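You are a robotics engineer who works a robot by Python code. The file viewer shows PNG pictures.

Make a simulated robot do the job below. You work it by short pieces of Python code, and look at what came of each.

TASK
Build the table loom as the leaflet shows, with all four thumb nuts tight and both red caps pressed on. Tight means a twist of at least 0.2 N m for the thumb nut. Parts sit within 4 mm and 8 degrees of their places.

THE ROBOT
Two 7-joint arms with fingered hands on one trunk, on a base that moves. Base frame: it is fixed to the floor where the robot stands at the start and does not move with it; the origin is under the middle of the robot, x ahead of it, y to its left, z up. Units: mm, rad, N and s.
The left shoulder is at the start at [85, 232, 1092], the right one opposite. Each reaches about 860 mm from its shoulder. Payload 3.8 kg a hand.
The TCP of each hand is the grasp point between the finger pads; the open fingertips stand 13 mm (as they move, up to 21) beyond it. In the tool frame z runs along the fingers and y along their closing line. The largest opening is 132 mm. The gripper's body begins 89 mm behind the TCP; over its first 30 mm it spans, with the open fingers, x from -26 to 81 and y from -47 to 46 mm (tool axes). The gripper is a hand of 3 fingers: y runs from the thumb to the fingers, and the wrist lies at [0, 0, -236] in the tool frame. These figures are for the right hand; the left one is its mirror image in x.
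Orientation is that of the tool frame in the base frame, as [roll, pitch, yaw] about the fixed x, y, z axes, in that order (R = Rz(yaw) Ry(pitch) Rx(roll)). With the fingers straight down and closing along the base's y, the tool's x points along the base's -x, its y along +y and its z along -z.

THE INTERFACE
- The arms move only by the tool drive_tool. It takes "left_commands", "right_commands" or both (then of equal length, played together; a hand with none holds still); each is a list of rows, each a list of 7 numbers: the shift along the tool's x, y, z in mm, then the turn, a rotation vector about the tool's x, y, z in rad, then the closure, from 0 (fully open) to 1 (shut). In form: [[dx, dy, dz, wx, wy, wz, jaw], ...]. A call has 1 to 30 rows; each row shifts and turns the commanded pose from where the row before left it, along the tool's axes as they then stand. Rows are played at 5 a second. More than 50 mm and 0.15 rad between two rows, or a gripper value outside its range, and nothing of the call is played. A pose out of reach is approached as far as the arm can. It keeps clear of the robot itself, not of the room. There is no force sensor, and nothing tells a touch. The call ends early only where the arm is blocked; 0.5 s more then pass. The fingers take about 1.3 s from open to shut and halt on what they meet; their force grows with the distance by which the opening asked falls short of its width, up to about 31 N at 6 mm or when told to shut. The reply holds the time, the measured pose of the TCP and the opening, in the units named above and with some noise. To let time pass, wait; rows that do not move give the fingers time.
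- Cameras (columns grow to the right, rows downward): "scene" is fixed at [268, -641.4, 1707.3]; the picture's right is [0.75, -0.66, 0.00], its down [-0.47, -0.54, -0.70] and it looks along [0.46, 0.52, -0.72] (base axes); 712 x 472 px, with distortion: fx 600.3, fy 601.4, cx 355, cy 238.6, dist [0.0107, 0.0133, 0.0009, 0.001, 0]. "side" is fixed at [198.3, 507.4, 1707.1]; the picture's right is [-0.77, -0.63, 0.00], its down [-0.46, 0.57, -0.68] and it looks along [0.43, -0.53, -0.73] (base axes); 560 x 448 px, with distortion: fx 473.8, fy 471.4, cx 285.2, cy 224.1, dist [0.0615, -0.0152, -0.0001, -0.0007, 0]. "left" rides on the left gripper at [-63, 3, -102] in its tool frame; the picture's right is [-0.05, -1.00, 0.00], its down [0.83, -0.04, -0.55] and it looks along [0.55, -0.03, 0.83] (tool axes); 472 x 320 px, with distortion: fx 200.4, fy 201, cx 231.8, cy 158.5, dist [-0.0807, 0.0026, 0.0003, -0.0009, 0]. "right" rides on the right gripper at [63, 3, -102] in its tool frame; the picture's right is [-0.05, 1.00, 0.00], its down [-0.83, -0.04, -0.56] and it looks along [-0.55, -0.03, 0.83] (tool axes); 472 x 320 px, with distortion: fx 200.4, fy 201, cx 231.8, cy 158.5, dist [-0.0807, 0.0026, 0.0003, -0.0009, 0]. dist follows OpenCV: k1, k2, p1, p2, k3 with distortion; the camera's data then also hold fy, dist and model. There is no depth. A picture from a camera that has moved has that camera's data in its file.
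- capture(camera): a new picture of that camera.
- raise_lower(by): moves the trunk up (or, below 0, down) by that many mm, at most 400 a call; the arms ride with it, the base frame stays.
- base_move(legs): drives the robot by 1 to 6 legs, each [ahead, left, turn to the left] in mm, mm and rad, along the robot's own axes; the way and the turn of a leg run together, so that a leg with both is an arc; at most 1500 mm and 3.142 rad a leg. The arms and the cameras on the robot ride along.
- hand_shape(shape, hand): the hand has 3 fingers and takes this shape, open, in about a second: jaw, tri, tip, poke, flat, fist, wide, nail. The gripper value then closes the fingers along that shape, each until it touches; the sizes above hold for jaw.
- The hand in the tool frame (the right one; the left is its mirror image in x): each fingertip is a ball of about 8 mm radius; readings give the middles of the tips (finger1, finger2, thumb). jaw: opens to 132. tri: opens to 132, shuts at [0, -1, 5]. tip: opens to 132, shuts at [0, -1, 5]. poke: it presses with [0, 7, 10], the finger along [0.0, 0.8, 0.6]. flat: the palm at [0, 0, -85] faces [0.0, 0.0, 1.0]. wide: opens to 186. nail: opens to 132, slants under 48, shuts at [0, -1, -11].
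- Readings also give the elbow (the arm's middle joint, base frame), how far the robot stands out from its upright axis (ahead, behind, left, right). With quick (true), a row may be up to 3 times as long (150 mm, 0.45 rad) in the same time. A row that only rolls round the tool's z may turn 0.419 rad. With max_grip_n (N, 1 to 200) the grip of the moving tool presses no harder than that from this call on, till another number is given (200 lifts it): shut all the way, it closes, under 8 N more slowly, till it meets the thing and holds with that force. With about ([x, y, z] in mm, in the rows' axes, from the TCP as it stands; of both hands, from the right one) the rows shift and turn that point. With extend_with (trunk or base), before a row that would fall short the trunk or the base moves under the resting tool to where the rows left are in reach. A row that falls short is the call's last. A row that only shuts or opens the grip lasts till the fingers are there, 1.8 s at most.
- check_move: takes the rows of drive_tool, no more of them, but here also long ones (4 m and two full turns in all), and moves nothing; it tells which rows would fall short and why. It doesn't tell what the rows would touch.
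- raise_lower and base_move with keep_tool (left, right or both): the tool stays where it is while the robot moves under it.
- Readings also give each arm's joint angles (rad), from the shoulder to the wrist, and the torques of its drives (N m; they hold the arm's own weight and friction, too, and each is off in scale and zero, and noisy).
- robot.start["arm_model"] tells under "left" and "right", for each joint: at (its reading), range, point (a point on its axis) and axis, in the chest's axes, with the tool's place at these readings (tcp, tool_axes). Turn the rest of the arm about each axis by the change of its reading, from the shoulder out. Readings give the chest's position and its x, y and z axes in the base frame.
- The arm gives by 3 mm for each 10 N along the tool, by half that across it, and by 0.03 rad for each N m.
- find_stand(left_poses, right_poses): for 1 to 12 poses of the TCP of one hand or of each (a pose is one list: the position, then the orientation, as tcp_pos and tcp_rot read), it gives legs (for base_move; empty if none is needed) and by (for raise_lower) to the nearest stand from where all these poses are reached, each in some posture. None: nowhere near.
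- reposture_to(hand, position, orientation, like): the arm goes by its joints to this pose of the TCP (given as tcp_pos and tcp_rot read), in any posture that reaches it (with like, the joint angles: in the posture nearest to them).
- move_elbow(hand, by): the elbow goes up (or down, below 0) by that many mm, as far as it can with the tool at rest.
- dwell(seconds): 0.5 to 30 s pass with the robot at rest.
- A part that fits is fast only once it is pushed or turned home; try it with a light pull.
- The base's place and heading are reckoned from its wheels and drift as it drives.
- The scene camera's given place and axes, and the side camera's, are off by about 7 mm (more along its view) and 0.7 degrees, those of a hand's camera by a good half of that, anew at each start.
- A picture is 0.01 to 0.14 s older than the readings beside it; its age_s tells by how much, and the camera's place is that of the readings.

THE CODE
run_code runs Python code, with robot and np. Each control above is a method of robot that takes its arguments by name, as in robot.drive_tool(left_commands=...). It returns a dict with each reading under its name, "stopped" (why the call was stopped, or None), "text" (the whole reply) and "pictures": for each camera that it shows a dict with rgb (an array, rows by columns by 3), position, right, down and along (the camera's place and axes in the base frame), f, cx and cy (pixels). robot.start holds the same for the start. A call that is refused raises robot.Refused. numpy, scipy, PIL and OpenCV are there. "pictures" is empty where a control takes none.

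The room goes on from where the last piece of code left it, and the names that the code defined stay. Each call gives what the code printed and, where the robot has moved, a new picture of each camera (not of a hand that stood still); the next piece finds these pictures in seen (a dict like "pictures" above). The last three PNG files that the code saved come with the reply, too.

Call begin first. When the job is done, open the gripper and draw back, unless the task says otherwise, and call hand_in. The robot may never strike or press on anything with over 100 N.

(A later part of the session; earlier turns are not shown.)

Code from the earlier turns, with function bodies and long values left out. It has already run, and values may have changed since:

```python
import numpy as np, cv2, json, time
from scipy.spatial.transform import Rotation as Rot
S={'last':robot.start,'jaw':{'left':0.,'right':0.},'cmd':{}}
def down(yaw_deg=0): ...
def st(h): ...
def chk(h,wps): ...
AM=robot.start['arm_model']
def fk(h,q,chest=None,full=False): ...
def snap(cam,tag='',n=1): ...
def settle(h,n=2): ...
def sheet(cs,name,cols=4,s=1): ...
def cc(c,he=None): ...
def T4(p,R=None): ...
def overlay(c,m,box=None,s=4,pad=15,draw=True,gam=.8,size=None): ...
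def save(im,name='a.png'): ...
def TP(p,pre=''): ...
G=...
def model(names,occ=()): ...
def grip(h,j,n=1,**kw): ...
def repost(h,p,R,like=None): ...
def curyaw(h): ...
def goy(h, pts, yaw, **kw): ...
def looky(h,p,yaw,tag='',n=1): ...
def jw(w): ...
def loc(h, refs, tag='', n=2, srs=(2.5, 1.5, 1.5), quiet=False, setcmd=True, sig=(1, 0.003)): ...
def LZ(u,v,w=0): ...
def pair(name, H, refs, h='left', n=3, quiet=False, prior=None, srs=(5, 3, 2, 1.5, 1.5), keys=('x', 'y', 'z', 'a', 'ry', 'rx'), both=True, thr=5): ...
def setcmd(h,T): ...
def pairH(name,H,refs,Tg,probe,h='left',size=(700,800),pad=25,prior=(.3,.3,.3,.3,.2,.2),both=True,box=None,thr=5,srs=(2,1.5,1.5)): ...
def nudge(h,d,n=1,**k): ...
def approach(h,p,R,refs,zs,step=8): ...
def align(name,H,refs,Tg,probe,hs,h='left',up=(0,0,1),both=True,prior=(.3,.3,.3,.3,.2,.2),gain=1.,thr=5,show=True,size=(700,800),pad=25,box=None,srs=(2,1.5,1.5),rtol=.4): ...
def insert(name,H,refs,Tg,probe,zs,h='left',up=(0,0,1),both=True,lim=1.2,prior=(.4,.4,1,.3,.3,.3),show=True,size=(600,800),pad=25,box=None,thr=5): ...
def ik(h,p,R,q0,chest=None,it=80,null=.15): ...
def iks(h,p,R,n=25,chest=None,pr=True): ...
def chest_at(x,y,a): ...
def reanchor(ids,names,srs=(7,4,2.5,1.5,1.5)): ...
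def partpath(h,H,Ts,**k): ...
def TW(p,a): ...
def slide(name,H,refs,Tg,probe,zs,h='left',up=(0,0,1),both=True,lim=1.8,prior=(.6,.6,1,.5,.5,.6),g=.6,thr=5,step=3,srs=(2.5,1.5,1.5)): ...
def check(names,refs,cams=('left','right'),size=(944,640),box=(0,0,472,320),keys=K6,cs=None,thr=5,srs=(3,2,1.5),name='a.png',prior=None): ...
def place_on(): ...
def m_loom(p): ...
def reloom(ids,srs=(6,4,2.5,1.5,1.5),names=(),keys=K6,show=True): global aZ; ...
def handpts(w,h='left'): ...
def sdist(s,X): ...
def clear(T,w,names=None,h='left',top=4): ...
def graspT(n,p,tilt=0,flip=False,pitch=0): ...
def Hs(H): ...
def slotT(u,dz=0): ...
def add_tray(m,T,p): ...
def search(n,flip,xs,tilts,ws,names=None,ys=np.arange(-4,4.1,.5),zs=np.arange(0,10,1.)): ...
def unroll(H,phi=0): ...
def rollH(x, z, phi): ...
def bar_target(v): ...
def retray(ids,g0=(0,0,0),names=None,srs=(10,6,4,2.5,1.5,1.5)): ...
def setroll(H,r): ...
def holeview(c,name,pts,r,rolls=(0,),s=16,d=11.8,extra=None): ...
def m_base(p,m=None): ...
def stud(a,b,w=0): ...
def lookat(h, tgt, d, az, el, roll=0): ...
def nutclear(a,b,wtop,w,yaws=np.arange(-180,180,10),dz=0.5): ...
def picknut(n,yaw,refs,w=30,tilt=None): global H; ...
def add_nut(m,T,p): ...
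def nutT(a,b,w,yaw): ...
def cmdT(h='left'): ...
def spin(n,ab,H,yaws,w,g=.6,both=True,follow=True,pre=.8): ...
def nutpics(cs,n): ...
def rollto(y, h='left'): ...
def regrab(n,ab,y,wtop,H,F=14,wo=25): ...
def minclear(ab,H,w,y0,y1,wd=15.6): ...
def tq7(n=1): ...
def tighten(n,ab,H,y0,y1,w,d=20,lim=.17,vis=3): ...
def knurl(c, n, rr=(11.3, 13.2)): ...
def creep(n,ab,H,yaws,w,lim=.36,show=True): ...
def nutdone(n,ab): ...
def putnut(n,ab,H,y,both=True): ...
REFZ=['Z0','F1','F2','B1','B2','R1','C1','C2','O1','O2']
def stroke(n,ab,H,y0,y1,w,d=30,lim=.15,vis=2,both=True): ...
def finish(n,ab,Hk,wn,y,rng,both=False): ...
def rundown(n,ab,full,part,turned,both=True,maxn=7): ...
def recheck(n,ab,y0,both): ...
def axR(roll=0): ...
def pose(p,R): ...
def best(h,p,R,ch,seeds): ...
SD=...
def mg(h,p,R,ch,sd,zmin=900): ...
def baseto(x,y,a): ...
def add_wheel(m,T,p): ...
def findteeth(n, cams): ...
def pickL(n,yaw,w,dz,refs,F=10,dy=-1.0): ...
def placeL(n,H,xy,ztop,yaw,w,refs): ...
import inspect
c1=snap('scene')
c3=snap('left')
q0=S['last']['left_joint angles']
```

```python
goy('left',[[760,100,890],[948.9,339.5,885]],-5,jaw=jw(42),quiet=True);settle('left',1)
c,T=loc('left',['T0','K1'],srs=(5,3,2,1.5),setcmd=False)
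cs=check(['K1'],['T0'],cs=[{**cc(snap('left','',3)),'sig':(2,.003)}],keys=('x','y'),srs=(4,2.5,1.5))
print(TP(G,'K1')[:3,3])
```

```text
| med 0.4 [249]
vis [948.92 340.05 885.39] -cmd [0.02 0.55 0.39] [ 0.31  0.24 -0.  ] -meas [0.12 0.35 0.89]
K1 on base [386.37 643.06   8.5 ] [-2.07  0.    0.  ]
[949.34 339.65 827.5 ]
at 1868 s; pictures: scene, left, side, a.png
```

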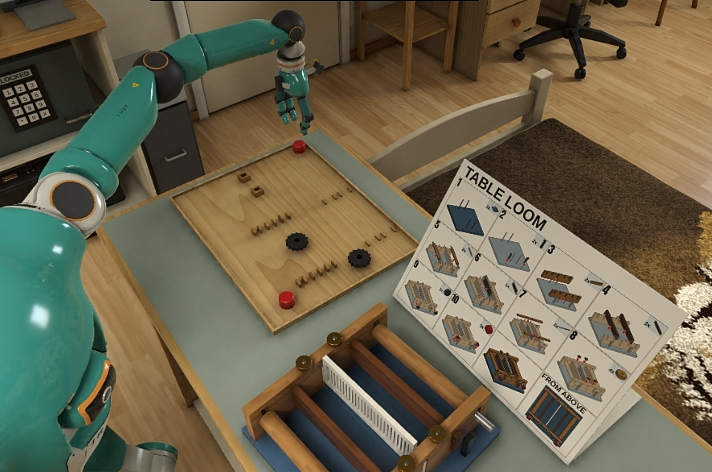

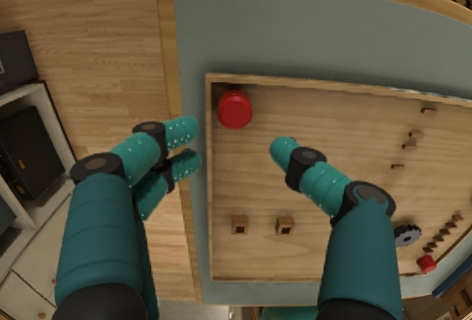

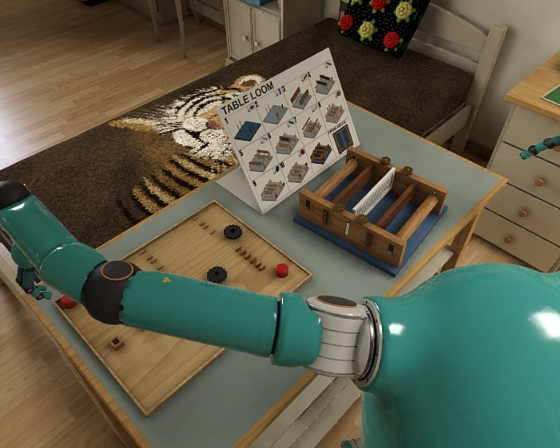

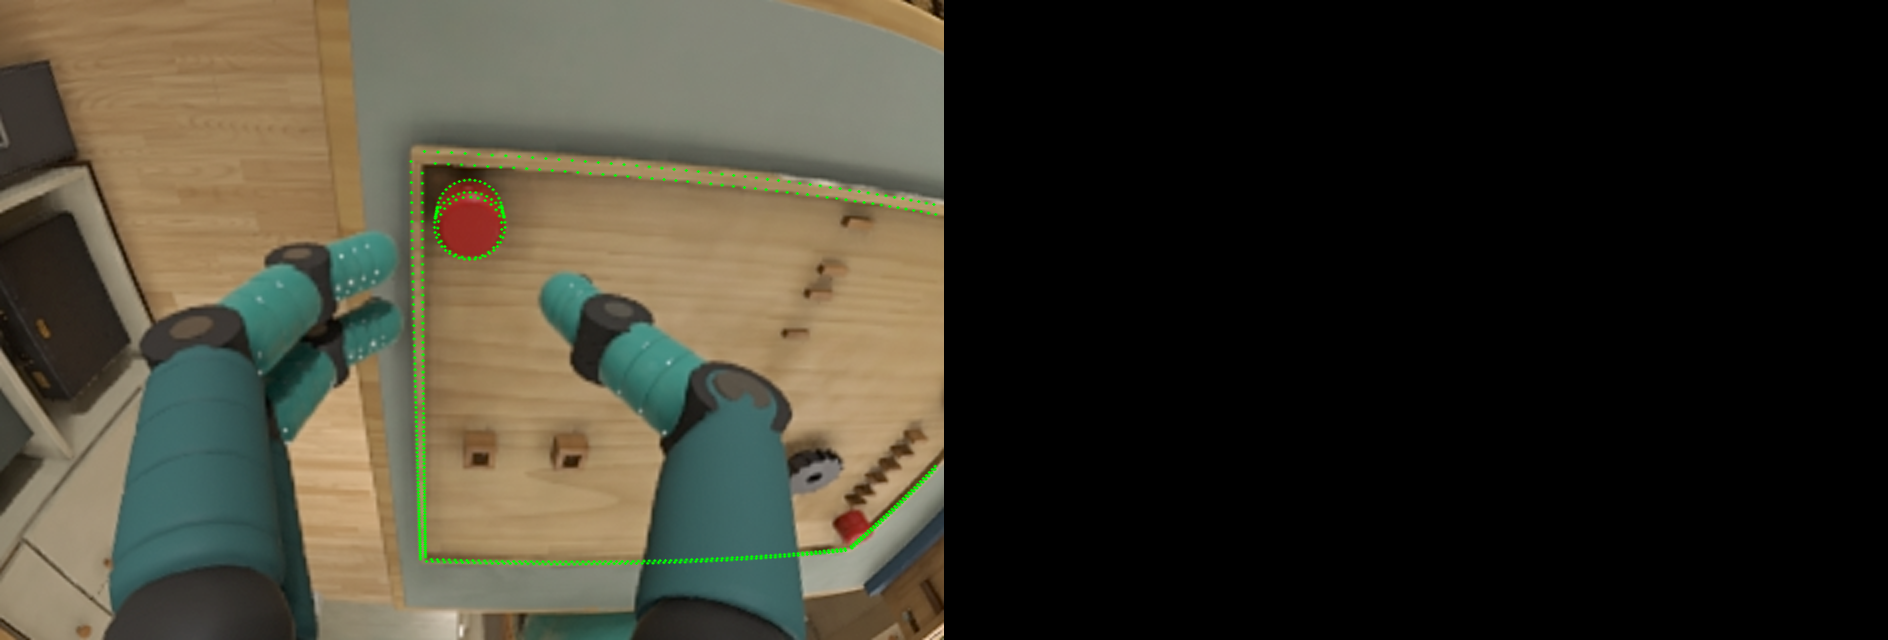

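```python
HK,img=pickL('K1',-5,42,0.3,['T0'],F=10)
save(img,'a.png')
```

```text
[(2.9, 'T0', 'finger'), (7.0, 'K1', 'thumb'), (7.4, 'K1', 'finger'), (7.5, 'floor', '')]
25 off [ 0.38 -0.69  0.76] [-0.   -0.05  0.  ]
12 off [ 0.29 -0.01 -0.2 ] [ 0.   -0.09  0.01]
4 off [ 0.49 -0.16 -0.13] [ 0.06 -0.11  0.03]
before [-0.07  1.61  0.02]
21.3 [[-11.9, 20.2, 5.0], [11.4, 20.5, 5.3], [0.5, -18.7, 4.4]]
held [-0.12  2.44  0.22] 0.2397026038944689 -0.30529110155049866
at 1877 s; pictures: scene, left, side, a.png
```

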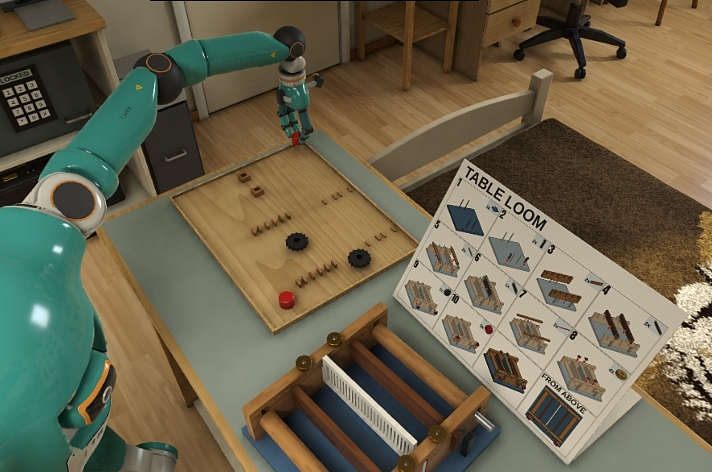

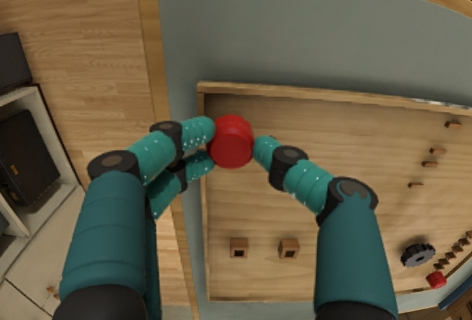

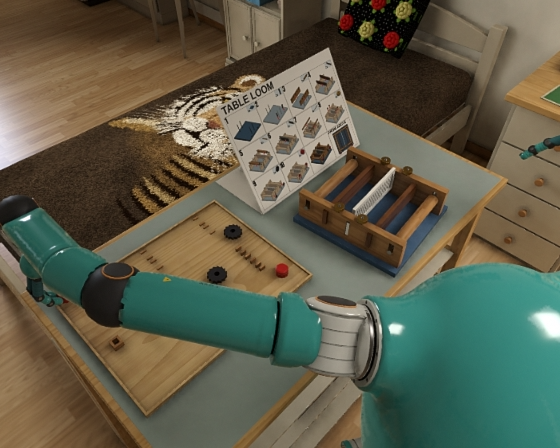

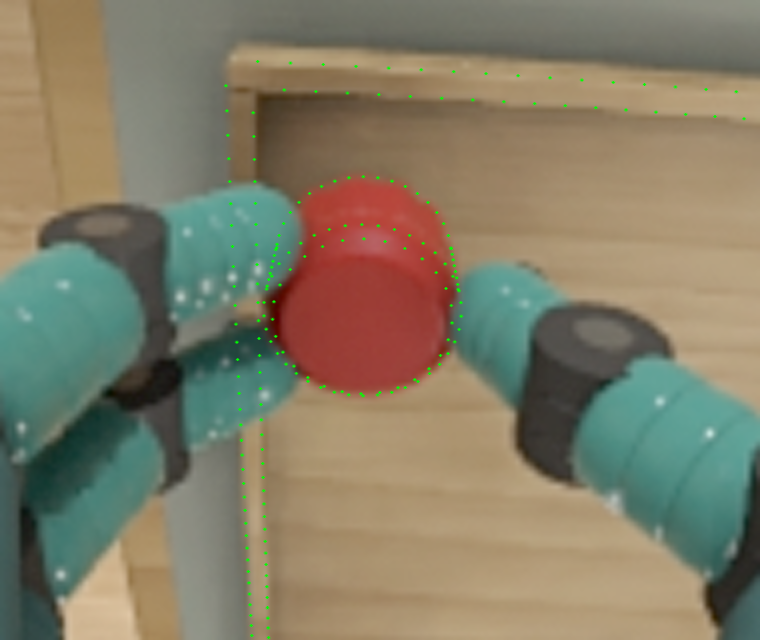

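```python
nudge('left',[0,0,25],2)
print([ (x[1],round(x[2],2)) for x in [ik('left',np.array([682,95,z]),down(-5),S['last']['left_joint angles']) for z in(827,860,880)]])
goy('left',[[760,140,875]],-5,quiet=True)
img=placeL('K1',HK,(682,95),827.5,-5,42,['T0','W1'])
save(img,'a.png')
```

```text
[(True, np.float64(0.25)), (True, np.float64(0.25)), (True, np.float64(0.25))]
tq 6.35 6.64 [ 1.74 -0.78  1.78]
K1 on base [114.4  403.83   8.5 ] [-2.08  0.    0.  ]
K1 [682.59  94.61 827.5 ]
at 1887 s; pictures: scene, left, side, a.png
```

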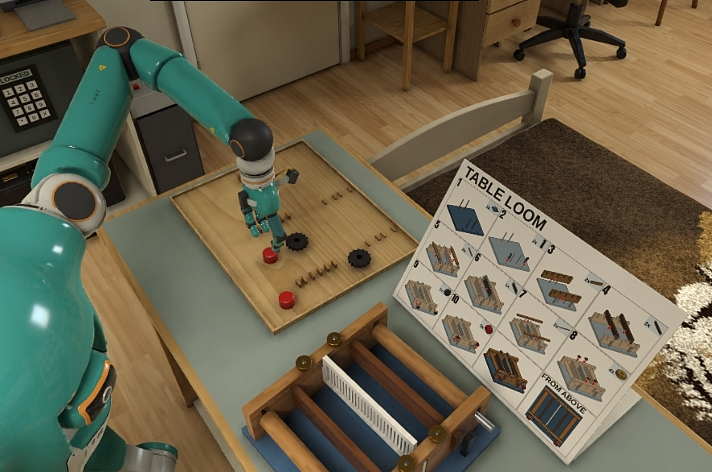

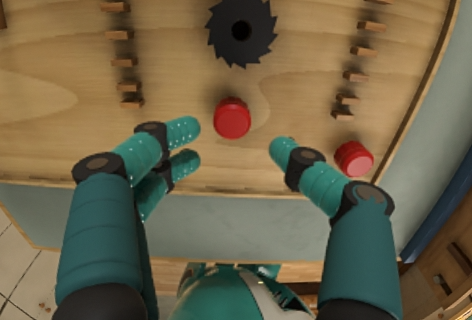

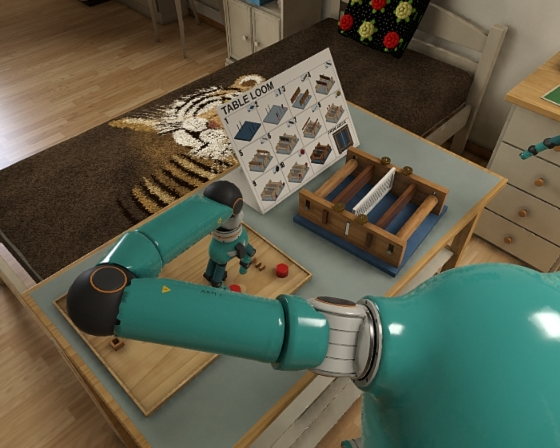

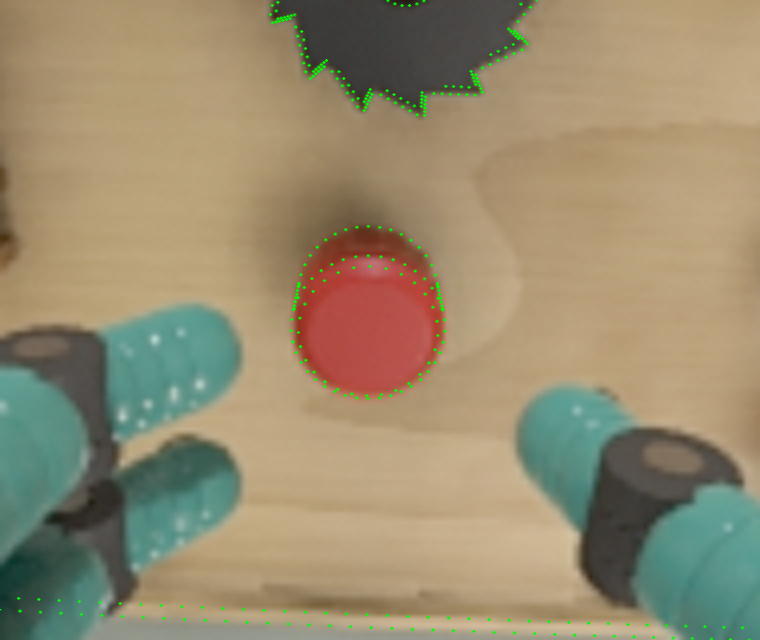

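```python
goy('left',[[700,95,900],[700,110,1030]],-5,quiet=True)
print(S['last']['text'][-900:])
baseto(100,-317,-0.1)
baseto(131,-320,-0.1)
```

```text
29.0, 7.1], [0.1, -30.0, 5.3]]
left_joint angles: [1.443, 1.986, -0.572, 2.021, -1.079, 1.775, -0.342]
left_joint torques: [5.88, 7.19, 4.98, -2.04, -0.13, 0.03, -0.02]
left_elbow: [601.4, 382.0, 1194.0]
right_tcp_pos: [257.8, -499.7, 1002.9]
right_tcp_rot: [3.141, 0.73, -2.088]
right_gripper_width: 132.0
right_shape: jaw
right_fingertips: [[12.3, 73.9, 5.5], [-12.2, 73.8, 4.5], [0.1, -75.4, 4.2]]
right_joint angles: [0.909, 1.758, -0.258, 1.578, 2.473, -1.667, -3.011]
right_joint torques: [8.5, 11.07, 5.84, -1.16, 0.51, -0.19, -0.1]
right_elbow: [-65.0, -478.1, 1123.0]
left joints allow a turn about the tool's z of: [2.618, -3.316]
trunk travel left (down, up): [-379.0, 103.0]
robot x, y, heading: [165.3, 50.6, -0.696]
stands out: [512.0, 280.0, 613.0, 612.0]
chest position: [192.8, 23.6, 1077.5]
chest axes: [[0.6847, -0.5775, -0.4445], [0.6447, 0.7644, 0.0], [0.3398, -0.2866, 0.8958]]
None [92.7, -329.0, -0.116] []
left pos [ 510.6   21.7 1030.5] err [0. 0. 0.] [0. 0. 0.] w 40.6 q [ 1.44  1.98 -0.57  2.02 -1.08  1.77 -0.34] t 1893.5
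right pos [ 479.6 -728.9 1002.7] err [0. 0. 0.] [0. 0. 0.] w 132.0 q [ 0.91  1.76 -0.26  1.58  2.47 -1.67 -3.01] t 1893.5
None [133.4, -317.2, -0.099] []
left pos [ 544.6   37.8 1030.2] err [0. 0. 0.] [0. 0. 0.] w 40.6 q [ 1.44  1.98 -0.57  2.02 -1.08  1.77 -0.34] t 1895.2
right pos [ 522.9 -714.2 1001.9] err [0. 0. 0.] [0. 0. 0.] w 132.0 q [ 0.91  1.76 -0.26  1.58  2.47 -1.67 -3.01] t 1895.2
at 1895 s; pictures: scene, right, left, side
```

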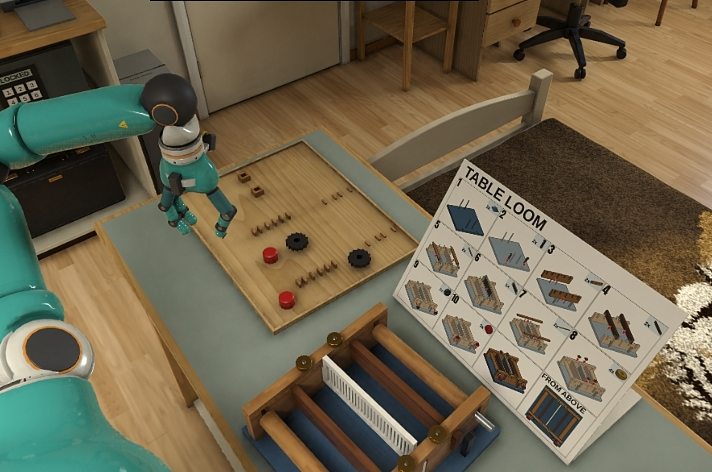

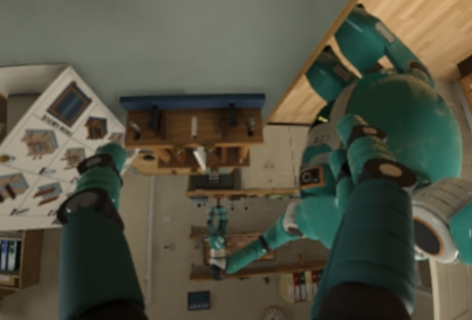

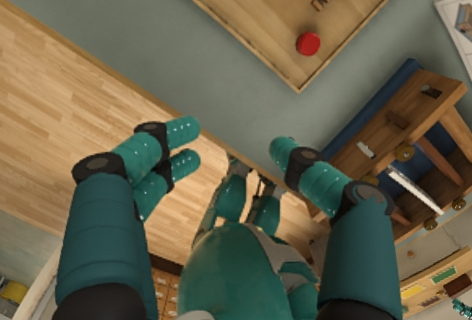

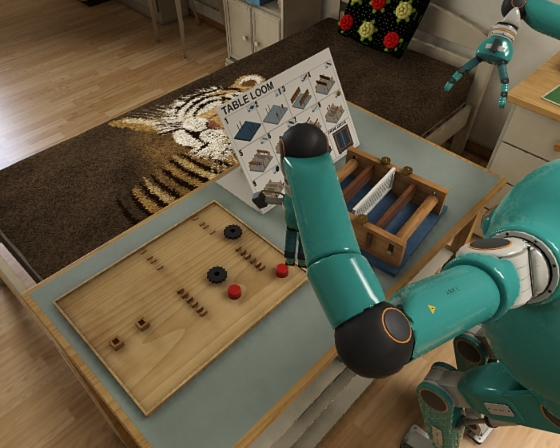

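```python
print(curyaw('left'))
ids=[]
ids.append(looky('left',[640,-130,1000],0,n=2))
ids.append(looky('left',[620,-310,990],0,n=2))
ids.append(looky('left',[600,-440,980],0,n=2))
st('left')
cs=reanchor(ids,REFZ+['T0'],srs=(10,7,4,2.5,1.5,1.5))
sheet([overlay(c,model(REFZ+['T0','P1','P2'])(G),size=(630,430),box=(0,0,472,320)) for c in cs],'a.png',3)
```

```text
29.770466116698163
left pos [ 598.2 -441.2  981.8] err [-1.35 -0.9   1.35] [0.03 0.04 0.07] w 40.6 q [ 2.22  0.49 -1.21  1.39 -1.37  1.74 -0.06] t 1900.5
gx=1.62(0.34) gy=-6.36(0.34) ga=-0.28(0.05) | med 0.32 [762, 546, 615]
[[-0.9, 0.0, -0.4], [0.4, -0.2, 0.6], [0.5, 0.1, 1.2]]
at 1900 s; pictures: scene, left, side, a.png
```

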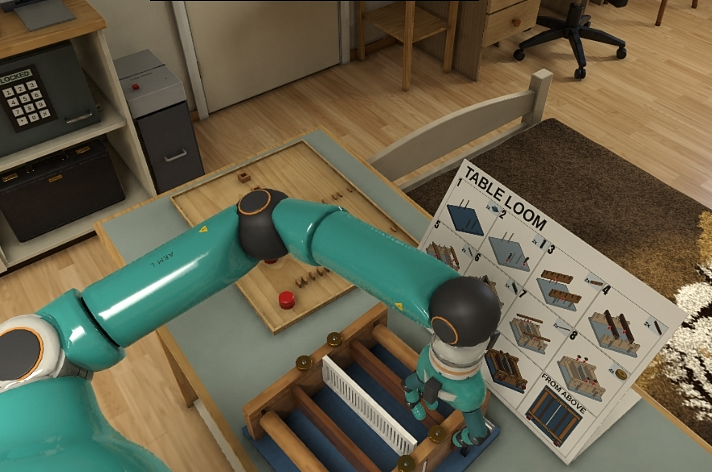

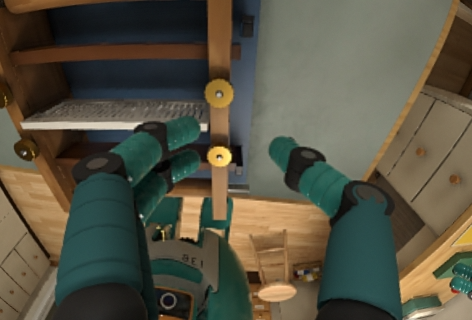

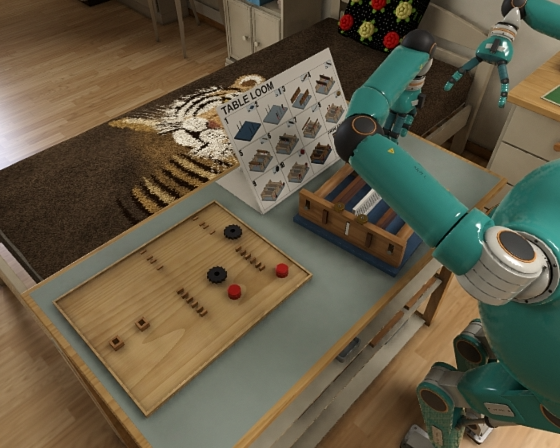

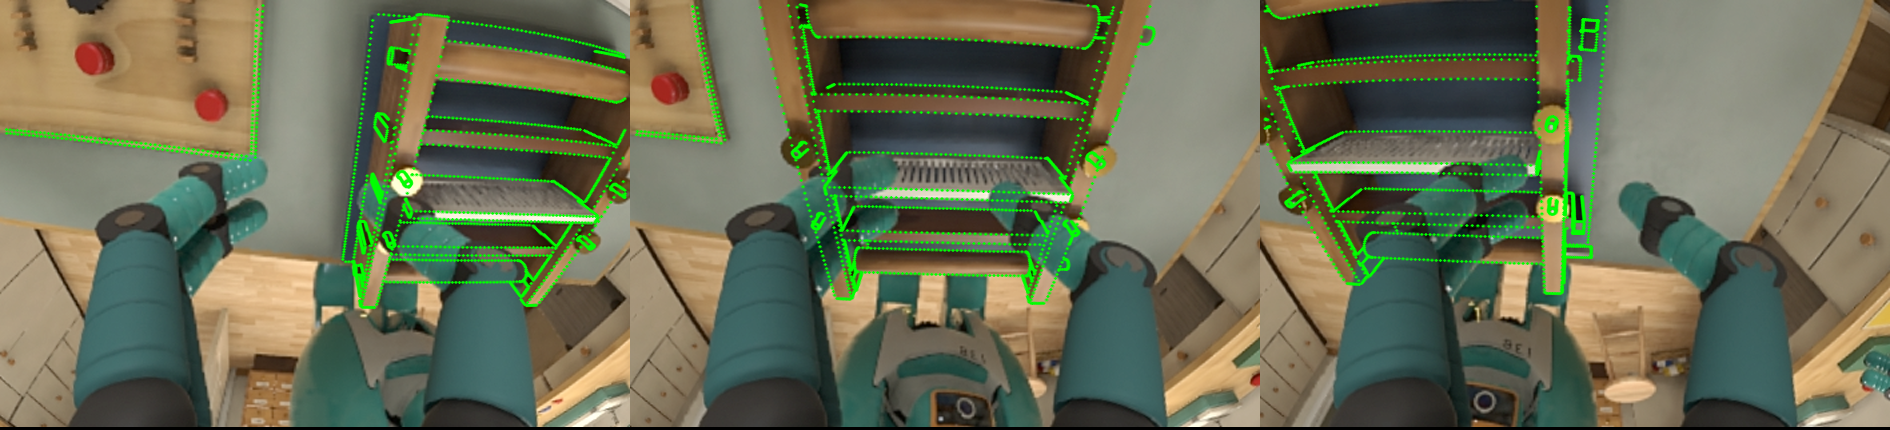

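```python
aZ=G['Z0a'];print(aZ,TP(G,'Z0')[:3,3])
from scipy.spatial.transform import Slerp
def simpath(h,wps,q,n=6,pr=True):
    out=[]
    for (p0,R0),(p1,R1) in zip(wps[:-1],wps[1:]):
        sl=Slerp([0,1],Rot.from_matrix([R0,R1]))
        for t in np.linspace(0,1,n+1)[1:]:
            q,ok,m_,el=ik(h,(1-t)*np.array(p0)+t*np.array(p1),sl(t).as_matrix(),q,it=25,null=.05);out.append((ok,m_))
        if pr: print(np.round(p1),q.round(2),ok,round(m_,2),el.round())
    return all(o[0] for o in out),round(min(o[1] for o in out),2),q
spot=LZ(10,-230,0);print(spot)
Rd=down(aZ-90)
o=iks('right',spot+[0,0,2],Rd)
for q,m_,el in o[:4]:
    if el[2]<950: continue
    for u in(118,-119):
        print(simpath('right',[(spot,Rd),(spot+[0,0,100],Rd),(LZ(u,-210,120),axR()),(LZ(u,-190,46),axR()),(LZ(u,-138,46),axR())],q)[:2])
```

```text
0.9598669486807331 [ 578.44 -317.45  819.  ]
[ 592.29 -547.25  819.  ]
  q [ 2.12  1.21 -1.77  1.96 -1.44  1.2  -2.11] margin 0.55 elbow [ 428. -774. 1163.]
  q [ 1.73  1.19 -1.24  1.96 -1.59  1.49 -2.09] margin 0.52 elbow [ 423. -793. 1083.]
  q [ 1.72  1.19 -1.23  1.96  1.55 -1.49  1.05] margin 0.52 elbow [ 423. -793. 1082.]
  q [ 2.61 -0.4   2.46  1.94  1.47  1.21  2.12] margin 0.00 elbow [ 417. -329. 1162.]
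[ 592. -547.  919.] [ 2.24  1.27 -1.62  1.94 -1.28  1.41 -2.16] True 0.57 [ 409. -781. 1194.]
[ 700. -525.  939.] [ 1.18  0.8  -0.27  1.06 -0.74  1.55 -3.  ] True 0.0 [ 406. -751.  920.]
[ 700. -505.  865.] [ 1.13  0.47  0.18  0.93 -1.27  1.78 -3.  ] False 0.0 [ 412. -676.  864.]
[ 699. -453.  865.] [ 1.11  0.39  0.15  1.05 -1.3   1.69 -2.99] True 0.01 [ 406. -652.  848.]
(False, np.float64(0.0))
[ 592. -547.  919.] [ 2.24  1.27 -1.62  1.94 -1.28  1.41 -2.16] True 0.57 [ 409. -781. 1194.]
[ 463. -529.  939.] [ 0.33  1.01  0.12  2.03 -0.62  1.27 -2.91] True 0.09 [ 180. -835.  890.]
[ 463. -509.  865.] [ 0.36  0.57  0.22  1.95 -0.99  1.56 -2.82] True 0.18 [ 176. -737.  794.]
[ 462. -457.  865.] [ 0.38  0.46  0.15  2.04 -1.12  1.51 -2.75] True 0.25 [ 180. -703.  776.]
(False, np.float64(0.0))
[ 592. -547.  919.] [ 1.99  1.25 -1.29  1.94 -1.37  1.58 -2.12] True 0.43 [ 417. -790. 1148.]
[ 700. -525.  939.] [ 1.18  0.8  -0.27  1.06 -0.75  1.55 -3.  ] True 0.0 [ 406. -751.  919.]
[ 700. -505.  865.] [ 1.13  0.47  0.18  0.93 -1.27  1.78 -3.  ] False 0.0 [ 412. -676.  864.]
[ 699. -453.  865.] [ 1.11  0.39  0.15  1.05 -1.3   1.69 -2.99] True 0.01 [ 406. -652.  848.]
(False, np.float64(0.0))
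[ 592. -547.  919.] [ 1.99  1.25 -1.29  1.94 -1.37  1.58 -2.12] True 0.43 [ 417. -790. 1148.]
[ 463. -529.  939.] [ 0.33  1.01  0.13  2.03 -0.62  1.27 -2.91] True 0.09 [ 180. -834.  889.]
[ 463. -509.  865.] [ 0.36  0.57  0.22  1.95 -0.99  1.56 -2.82] True 0.18 [ 176. -737.  794.]
[ 462. -457.  865.] [ 0.38  0.46  0.15  2.04 -1.12  1.51 -2.75] True 0.25 [ 180. -703.  776.]
(False, np.float64(0.0))
[ 592. -547.  919.] [ 1.98  1.25 -1.28  1.94  1.77 -1.58  1.03] True 0.43 [ 418. -790. 1147.]
[ 700. -525.  939.] [ 1.25  0.94 -0.57  1.06  2.67 -1.46  0.  ] True 0.2 [ 405. -774.  952.]
[ 700. -505.  865.] [ 1.15  0.72 -0.34  0.93  2.37 -1.56 -0.04] True 0.45 [ 406. -729.  897.]
[ 699. -453.  865.] [ 1.12  0.63 -0.29  1.05  2.27 -1.46  0.04] True 0.54 [ 404. -708.  877.]
(True, np.float64(0.2))
[ 592. -547.  919.] [ 1.98  1.25 -1.28  1.94  1.77 -1.58  1.03] True 0.43 [ 418. -790. 1147.]
[ 463. -529.  939.] [ 0.32  1.3  -0.07  2.03  2.8  -1.13 -0.07] True 0.06 [ 189. -872.  967.]
[ 463. -509.  865.] [ 0.33  0.9  -0.02  1.94  2.41 -1.29  0.09] True 0.46 [ 175. -811.  859.]
[ 462. -457.  865.] [ 0.37  0.79 -0.07  2.04  2.26 -1.21  0.2 ] True 0.48 [ 183. -785.  831.]
(False, np.float64(0.0))
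[ 592. -547.  919.] [ 2.74 -0.4   2.31  1.93  1.31  1.41  2.17] True 0.0 [ 398. -323. 1195.]
[ 700. -525.  939.] [2.13 0.44 2.57 1.04 1.89 2.01 2.29] False 0.0 [ 518. -605. 1108.]
[ 700. -505.  865.] [1.95 0.35 2.57 0.92 2.05 2.01 2.28] False 0.0 [ 517. -592. 1042.]
[ 699. -453.  865.] [2.02 0.22 2.57 1.05 2.11 2.01 2.25] False 0.0 [ 520. -547. 1052.]
(False, np.float64(0.0))
[ 592. -547.  919.] [ 2.74 -0.4   2.31  1.93  1.31  1.41  2.17] True 0.0 [ 398. -323. 1195.]
[ 463. -529.  939.] [2.38 0.53 2.57 2.04 1.11 2.01 1.31] False 0.0 [ 501. -611. 1194.]
[ 463. -509.  865.] [2.17 0.4  2.57 1.95 1.25 2.01 1.23] False 0.0 [ 520. -588. 1116.]
[ 462. -457.  865.] [2.21 0.25 2.57 2.05 1.38 2.01 1.22] False 0.0 [ 520. -537. 1118.]
(False, np.float64(0.0))
at 1900 s; pictures: none, as the robot has not moved
```

```python
for u in (118,-119):
    for roll in (0,35 if u>0 else -53):
        print('u',u,'roll',roll);o=iks('right',LZ(u,-150,46),axR(roll),n=30,pr=False)
        for q,m_,el in o:
            if el[2]>930 and m_>.15: print('  ',q.round(2),round(m_,2),el.round())
for yaw in(-180,-135,-90,-45,0,45,90,135):
    print(yaw,[ik('right',spot,down(yaw),q)[0].round(2) for q in([2.12,1.21,-1.77,1.96,-1.44,1.2,2*np.sign(-yaw-90.1)],[1.72,1.19,-1.23,1.96,1.55,-1.49,0])])
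print(AM['right']['range'])
```

```text
u 118 roll 0
   [ 1.65  0.97 -1.72  1.04  0.37  1.33  2.54] 0.46 [ 454. -750. 1023.]
   [ 1.82  0.92 -2.08  1.04 -2.49 -1.41 -0.74] 0.37 [ 472. -731. 1052.]
u 118 roll 35
   [ 1.82  0.92 -2.08  1.04 -2.48 -1.41 -0.13] 0.38 [ 472. -730. 1053.]
u -119 roll 0
   [ 0.93  1.48 -1.1   2.05  0.07  0.89  2.44] 0.47 [ 276. -872. 1025.]
   [ 1.51  1.51 -1.82  2.05  0.36  0.95  2.12] 0.46 [ 325. -859. 1080.]
   [ 0.56  1.31 -0.58  2.03 -0.28  0.93  2.78] 0.22 [ 233. -866.  962.]
   [ 1.76  1.46 -2.14  2.04 -2.65 -1.   -1.16] 0.21 [ 349. -846. 1102.]
u -119 roll -53
   [ 0.54  1.28 -0.54  2.03 -0.32  0.93  1.9 ] 0.49 [ 228. -864.  954.]
   [ 1.37  1.52 -1.65  2.05  0.3   0.93  1.27] 0.46 [ 313. -864. 1068.]
   [ 1.72  1.47 -2.09  2.04 -2.67 -0.99 -2.06] 0.19 [ 345. -848. 1099.]
-180 [array([ 2.  ,  1.21, -1.62,  1.96, -1.49,  1.28, -0.51]), array([ 1.84,  1.21, -1.41,  1.96,  1.59, -1.39,  2.64])]
-135 [array([ 2.97,  0.44, -2.57,  2.21,  0.63,  0.45,  3.  ]), array([ 1.85,  1.21, -1.41,  1.96,  1.6 , -1.39,  1.85])]
-90 [array([ 2.02,  1.21, -1.64,  1.96, -1.48,  1.27, -2.08]), array([ 1.86,  1.21, -1.42,  1.96,  1.6 , -1.38,  1.07])]
-45 [array([ 1.95,  1.21, -1.55,  1.96, -1.51,  1.31, -2.86]), array([ 1.86,  1.21, -1.43,  1.96,  1.6 , -1.38,  0.28])]
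0 [array([ 1.83,  1.21, -1.39,  1.96, -1.55,  1.4 , -3.  ]), array([ 1.86,  1.21, -1.43,  1.96,  1.6 , -1.38, -0.5 ])]
45 [array([ 1.83,  1.21, -1.39,  1.96, -1.55,  1.4 , -3.  ]), array([ 1.86,  1.21, -1.43,  1.96,  1.6 , -1.38, -1.29])]
90 [array([ 2.06,  1.21, -1.69,  1.96, -1.46,  1.23,  1.06]), array([ 1.86,  1.21, -1.42,  1.96,  1.6 , -1.38, -2.07])]
135 [array([ 2.05,  1.21, -1.68,  1.96, -1.47,  1.24,  0.27]), array([ 1.85,  1.21, -1.41,  1.96,  1.6 , -1.39, -2.86])]
[[-1.15192, 2.96706], [-0.40143, 2.56563], [-2.56563, 2.56563], [0.03491, 2.51327], [-2.86234, 2.86234], [-2.00713, 2.00713], [-3.00197, 3.00197]]
at 1900 s; pictures: none, as the robot has not moved
```

```python
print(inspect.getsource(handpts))
print({k:round(float(v),2) for k,v in G.items() if k in('pw','pt','pn','p1','p2','p3','pH','wh','wH','whr','wr','wt','w0r','kh','kc','kR','o1','o2','oL','or','oR')})
for u,rolls in((118,(-70,-60,-50,0,20,25,30,35)),(-119.5,(-70,-60,-50,-40,0,40,60))):
    for roll in rolls:
        T=T4(LZ(u,-137.5,45.6),axR(roll))
        print(u,roll,clear(T,46,names=['Z0','P1','P2','F1','B1','B2'],h='right',top=4),mg('right',T[:3,3],T[:3,:3],None,SD))
```

```text
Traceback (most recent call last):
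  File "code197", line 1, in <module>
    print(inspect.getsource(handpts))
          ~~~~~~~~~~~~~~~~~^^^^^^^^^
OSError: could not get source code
at 1900 s; pictures: none, as the robot has not moved
```

```python
P_,nm=handpts(46,'right');print(P_.shape,set(nm));
for part in set(nm):
    k=np.array([a==part for a in nm]);print(part,P_[k][::max(1,k.sum()//10)].round(1).tolist())
print({k:round(float(v),2) for k,v in G.items() if k in('pw','pt','pn','p1','p2','p3','pH','wh','wH','whr','wr','wt','w0r','kh','kc','kR','o1','o2','oL','or','oR')})
for u,rolls in((118,(-70,-60,-50,0,20,25,30,35)),(-119.5,(-70,-60,-50,-40,0,40,60))):
    for roll in rolls:
        T=T4(LZ(u,-137.5,45.6),axR(roll))
        print(u,roll,clear(T,46,names=['Z0','P1','P2','F1','B1','B2'],h='right',top=4),mg('right',T[:3,3],T[:3,:3],None,SD))
```

```text
(69, 4) {'cam', 'body', 'wrist', 'finger', 'thumb'}
cam [[65.0, 3.0, -108.0, 18.0]]
body [[0.0, -22.0, -112.0, 26.0], [0.0, 0.0, -112.0, 26.0], [0.0, 22.0, -112.0, 26.0]]
wrist [[0.0, 0.0, -170.0, 45.0], [0.0, 0.0, -236.0, 55.0]]
finger [[-12.0, 31.0, 5.0, 8.0], [-12.0, 40.5, -4.0, 8.7], [-12.0, 46.5, -14.1, 9.6], [-12.0, 51.7, -36.4, 9.9], [-12.0, 43.7, -64.7, 11.7], [-12.0, 25.0, -110.0, 13.0], [12.0, 38.1, -1.8, 8.5], [12.0, 45.2, -8.5, 9.5], [12.0, 50.4, -30.8, 9.8], [12.0, 48.3, -53.3, 11.3], [12.0, 29.7, -98.7, 12.7]]
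thumb [[0.0, -32.0, 4.0, 9.0], [0.0, -34.9, -1.7, 9.0], [0.0, -37.7, -7.3, 9.0], [0.0, -40.6, -13.0, 9.0], [0.0, -42.8, -17.8, 9.6], [0.0, -47.0, -27.5, 9.8], [0.0, -51.3, -37.2, 9.9], [0.0, -53.4, -42.0, 11.0], [0.0, -43.9, -64.7, 11.7], [0.0, -34.5, -87.3, 12.3], [0.0, -25.0, -110.0, 13.0]]
{'oL': 99.67, 'oR': 14.1, 'o1': 149.2, 'o2': 125.18, 'wh': 9.34, 'wr': 6.12, 'kh': 20.2, 'kc': 1.5, 'kR': 15.02, 'or': 5.94, 'pw': 12.0, 'pt': 10.0, 'pH': 64.0, 'pn': 12.5, 'p1': 4.5, 'p2': 5.0, 'p3': 14.0, 'wt': 23.91, 'w0r': 19.84, 'whr': 10.0, 'wH': 17.7}
118 -70 [(-3.9, 'floor', ''), (-2.0, 'Z0', 'thumb'), (4.5, 'F1', 'thumb'), (4.7, 'F1', 'finger')] 0.75
118 -60 [(0.1, 'floor', ''), (0.7, 'Z0', 'thumb'), (4.5, 'F1', 'thumb'), (4.6, 'F1', 'finger')] 0.75
118 -50 [(0.2, 'P2', 'thumb'), (2.3, 'floor', ''), (4.4, 'Z0', 'thumb'), (4.6, 'F1', 'thumb')] 0.75
118 0 [(-10.3, 'P2', 'thumb'), (2.3, 'floor', ''), (4.6, 'F1', 'thumb'), (5.3, 'F1', 'finger')] 0.49
118 20 [(-4.0, 'P2', 'thumb'), (2.3, 'floor', ''), (4.5, 'F1', 'finger'), (4.6, 'F1', 'thumb')] 0.39
118 25 [(-1.2, 'P2', 'thumb'), (2.3, 'floor', ''), (4.5, 'F1', 'finger'), (4.6, 'F1', 'thumb')] 0.39
118 30 [(1.6, 'P2', 'thumb'), (2.3, 'floor', ''), (2.8, 'Z0', 'finger'), (4.5, 'F1', 'finger')] 0.4
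118 35 [(-0.3, 'Z0', 'finger'), (2.3, 'floor', ''), (4.3, 'P2', 'thumb'), (4.5, 'F1', 'finger')] 0.4
-119.5 -70 [(-3.9, 'floor', ''), (-2.0, 'Z0', 'thumb'), (4.7, 'F1', 'thumb'), (4.8, 'F1', 'finger')] 0.45
-119.5 -60 [(0.1, 'floor', ''), (0.7, 'Z0', 'thumb'), (4.7, 'F1', 'thumb'), (4.8, 'F1', 'finger')] 0.45
-119.5 -50 [(2.3, 'floor', ''), (2.8, 'P1', 'finger'), (4.4, 'Z0', 'thumb'), (4.7, 'F1', 'finger')] 0.45
-119.5 -40 [(-3.0, 'P1', 'finger'), (2.3, 'floor', ''), (4.7, 'F1', 'finger'), (4.7, 'F1', 'thumb')] 0.44
-119.5 0 [(-9.8, 'P1', 'finger'), (2.3, 'floor', ''), (4.7, 'F1', 'finger'), (6.1, 'F1', 'thumb')] 0.44
-119.5 40 [(-9.7, 'P1', 'finger'), (-2.8, 'Z0', 'finger'), (2.3, 'floor', ''), (4.7, 'F1', 'finger')] 0.3
-119.5 60 [(-9.1, 'Z0', 'finger'), (-5.6, 'floor', ''), (-5.2, 'P1', 'finger'), (4.7, 'F1', 'finger')] 0.28
at 1900 s; pictures: none, as the robot has not moved
```

```python
goy('left',[[620,-250,1000],[700,0,960],[*TP(G,'W1')[:2,3],885]],-5,jaw=jw(58),quiet=True);settle('left',1)
cs=check(['W1'],['T0','K1'],cs=[{**cc(snap('left','',3)),'sig':(2,.003)}],keys=('x','y','a'),srs=(4,2.5,1.5))
HW,img=pickL('W1',-5,58,0,['T0','K1'],F=10)
save(img,'a.png')
```

```text
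W1 on base [176.86 393.97   6.  ] [30.59  0.    0.  ]
[(4.7, 'floor', ''), (10.4, 'W1', 'finger'), (10.5, 'W1', 'thumb'), (37.7, 'K1', 'finger')]
25 off [-1.96  0.41 -0.52] [-0.15  0.2   0.1 ]
12 off [ 0.67  0.04 -0.36] [-0.17  0.14  0.13]
4 off [ 0.03 -0.58  0.11] [-0.12  0.11  0.08]
before [-0.02  0.35  0.29]
37.1 [[-12.0, 27.8, 4.4], [11.6, 28.4, 6.1], [-0.2, -27.4, 3.9]]
held [ 0.02  1.38 -0.1 ] -0.04613306326515257 0.7664874361969778
at 1913 s; pictures: scene, left, side, a.png
```

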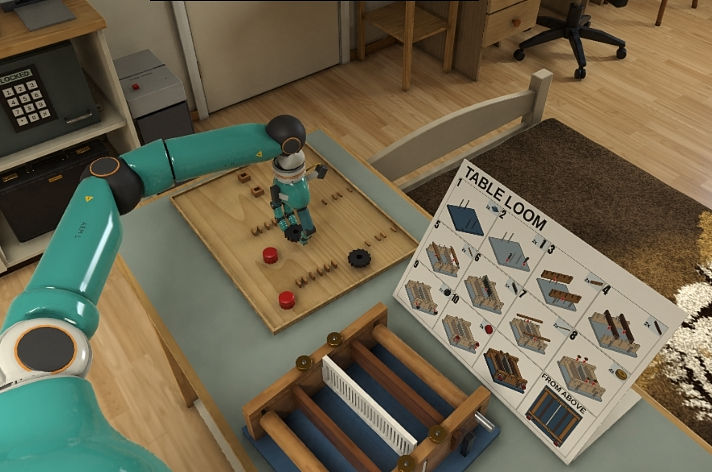

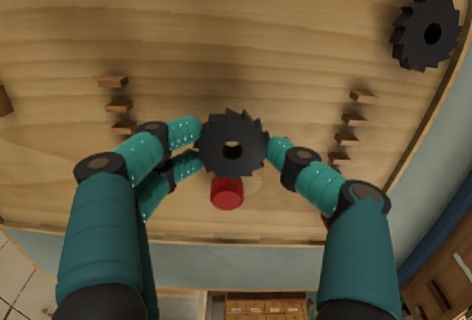

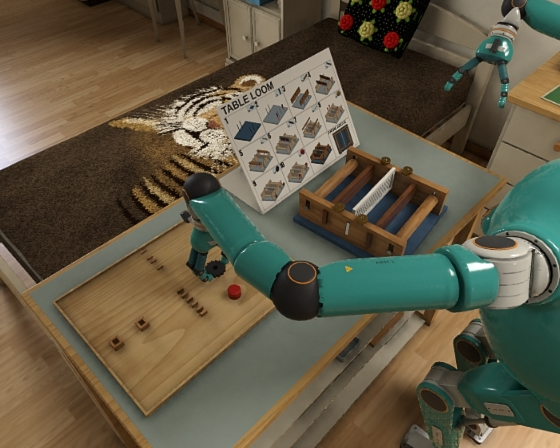

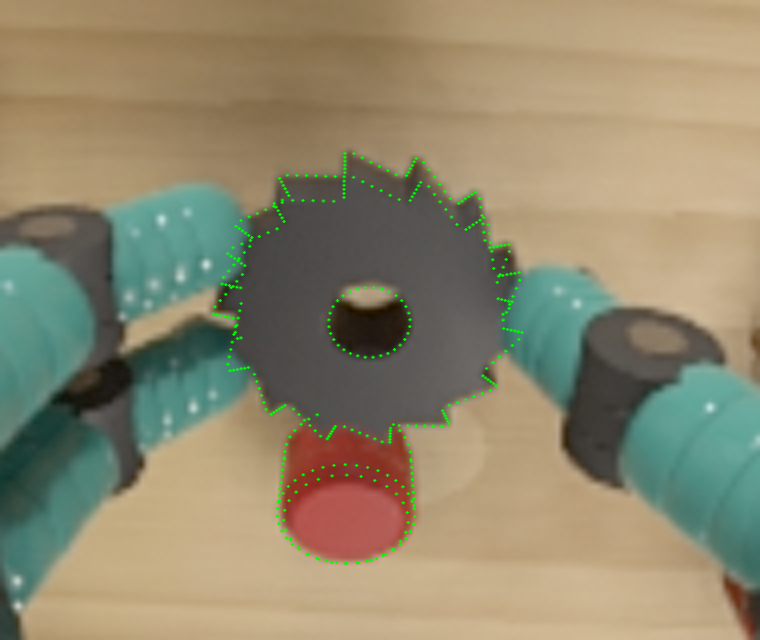

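```python
nudge('left',[0,0,40],2)
qa=np.array(S['last']['right_joint angles'])
pR=np.array([540,-740,1020.]);qb,ok,m_,el=ik('right',pR,down(20),[2.06,1.21,-1.69,1.96,-1.46,1.23,2.3]);print(qb,ok,m_,el)
for t in np.linspace(0,1,9):
    p,R,pts_,_=fk('right',qa+t*(qb-qa),None,True);print(p.round(),pts_[3].round(),pts_[5].round())
print(mg('left',LZ(10,-230,2),down(0),None,[S['last']['left_joint angles'],[2.22,0.49,-1.21,1.39,-1.37,1.74,-0.06]]))
for yaw in (-60,-30,0,30): print(yaw,ik('left',LZ(10,-230,2),down(yaw),[2.22,0.49,-1.21,1.39,-1.37,1.74,-0.06]),ik('left',LZ(10,-230,150),down(yaw),[2.22,0.49,-1.21,1.39,-1.37,1.74,-0.06])[1:3])
```

```text
[ 2.25  1.76 -1.45  1.84 -1.21  1.76  1.72] True 0.2518715830722629 [ 272.04 -855.93 1191.57]
[ 523. -714. 1003.] [ 242. -878. 1126.] [ 537. -872. 1179.]
[ 644. -777.  986.] [ 251. -875. 1131.] [ 544. -853. 1187.]
[ 742. -829. 1059.] [ 258. -873. 1137.] [ 549. -835. 1195.]
[ 787. -809. 1178.] [ 264. -870. 1145.] [ 552. -817. 1205.]
[ 769. -716. 1262.] [ 269. -867. 1154.] [ 553. -800. 1215.]
[ 708. -607. 1254.] [ 272. -864. 1163.] [ 553. -783. 1226.]
[ 637. -561. 1162.] [ 274. -861. 1172.] [ 550. -768. 1236.]
[ 581. -615. 1058.] [ 274. -859. 1182.] [ 546. -753. 1246.]
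[ 540. -740. 1020.] [ 272. -856. 1192.] [ 540. -740. 1256.]
0.5
-60 (array([ 2.16,  0.1 , -1.52,  0.99, -1.39,  1.41, -1.2 ]), True, np.float64(0.5039925464680902), array([ 519.4 , -260.52, 1100.87])) (True, np.float64(0.42707675571661285))
-30 (array([ 2.16,  0.1 , -1.52,  0.99, -1.39,  1.4 , -0.67]), True, np.float64(0.5040565220434858), array([ 519.29, -260.66, 1101.51])) (True, np.float64(0.4296121720597843))
0 (array([ 2.17,  0.1 , -1.53,  0.99, -1.38,  1.4 , -0.15]), True, np.float64(0.5041603905255956), array([ 519.14, -260.84, 1102.39])) (True, np.float64(0.4317484662381974))
30 (array([ 2.17,  0.1 , -1.54,  0.99, -1.38,  1.4 ,  0.37]), True, np.float64(0.5042449315020634), array([ 519.02, -261.  , 1103.11])) (True, np.float64(0.43372324631866177))
at 1914 s; pictures: scene, left, side
```

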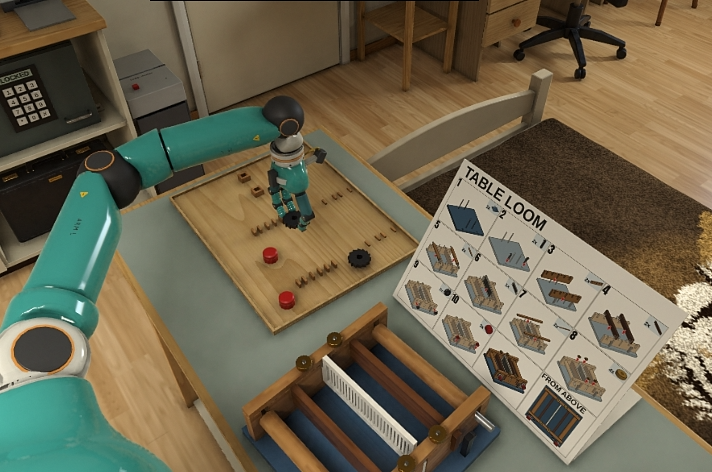

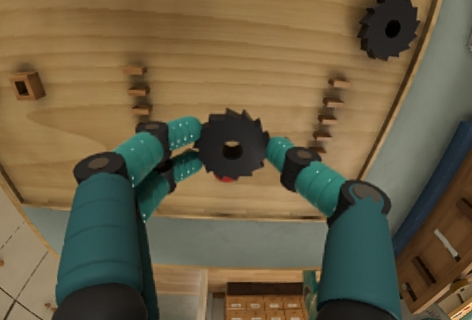

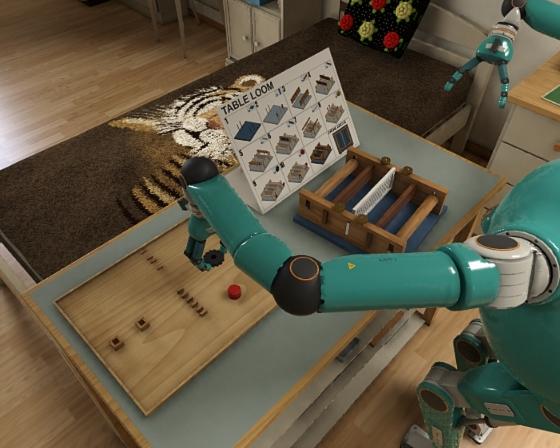

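```python
grip('right',jw(58),1)
repost('right',[520,-770,1020.],down(20),qb)
spot=LZ(10,-225,0)
goy('left',[[720,20,975],[610,-300,975],[spot[0],spot[1],975],[spot[0],spot[1],880]],-5,quiet=True);settle('left',1);st('left')
cs,T,H2=pair('W1',HW,REFZ,both=False,prior=(1.5,1.5,.6,5,2,2),quiet=False);print(H2[:3,3],T[:3,3],S['cmd']['left'][0])
save(overlay(cs[0],model(['W1']+REFZ)(G),box=(0,0,472,320),size=(1416,960)),'a.png')
```

```text
right pos [ 519.5 -769.9 1020.1] err [-0.5  0.1  0.1] [-0.16  0.    0.2 ] w 58.3 q [ 1.97  1.84 -1.18  1.85 -1.22  1.79  1.65] t 1922.5
left pos [ 592.2 -542.4  882.5] err [-0.01 -0.15  2.5 ] [-0.13  0.24  0.15] w 36.9 q [ 2.17  0.14 -1.29  1.03 -1.51  1.6  -0.21] t 1927.6
W1x=591.90(0.25) W1y=-541.14(0.16) W1z=882.70(0.41) W1a=31.59(0.32) W1ry=-0.04(0.77) W1rx=-0.43(0.70) | med 0.37 [272]
[-0.22  1.38 -0.12] [ 591.57 -542.5   882.59] [ 592.21 -542.25  880.  ]
at 1928 s; pictures: scene, right, left, side, a.png
```

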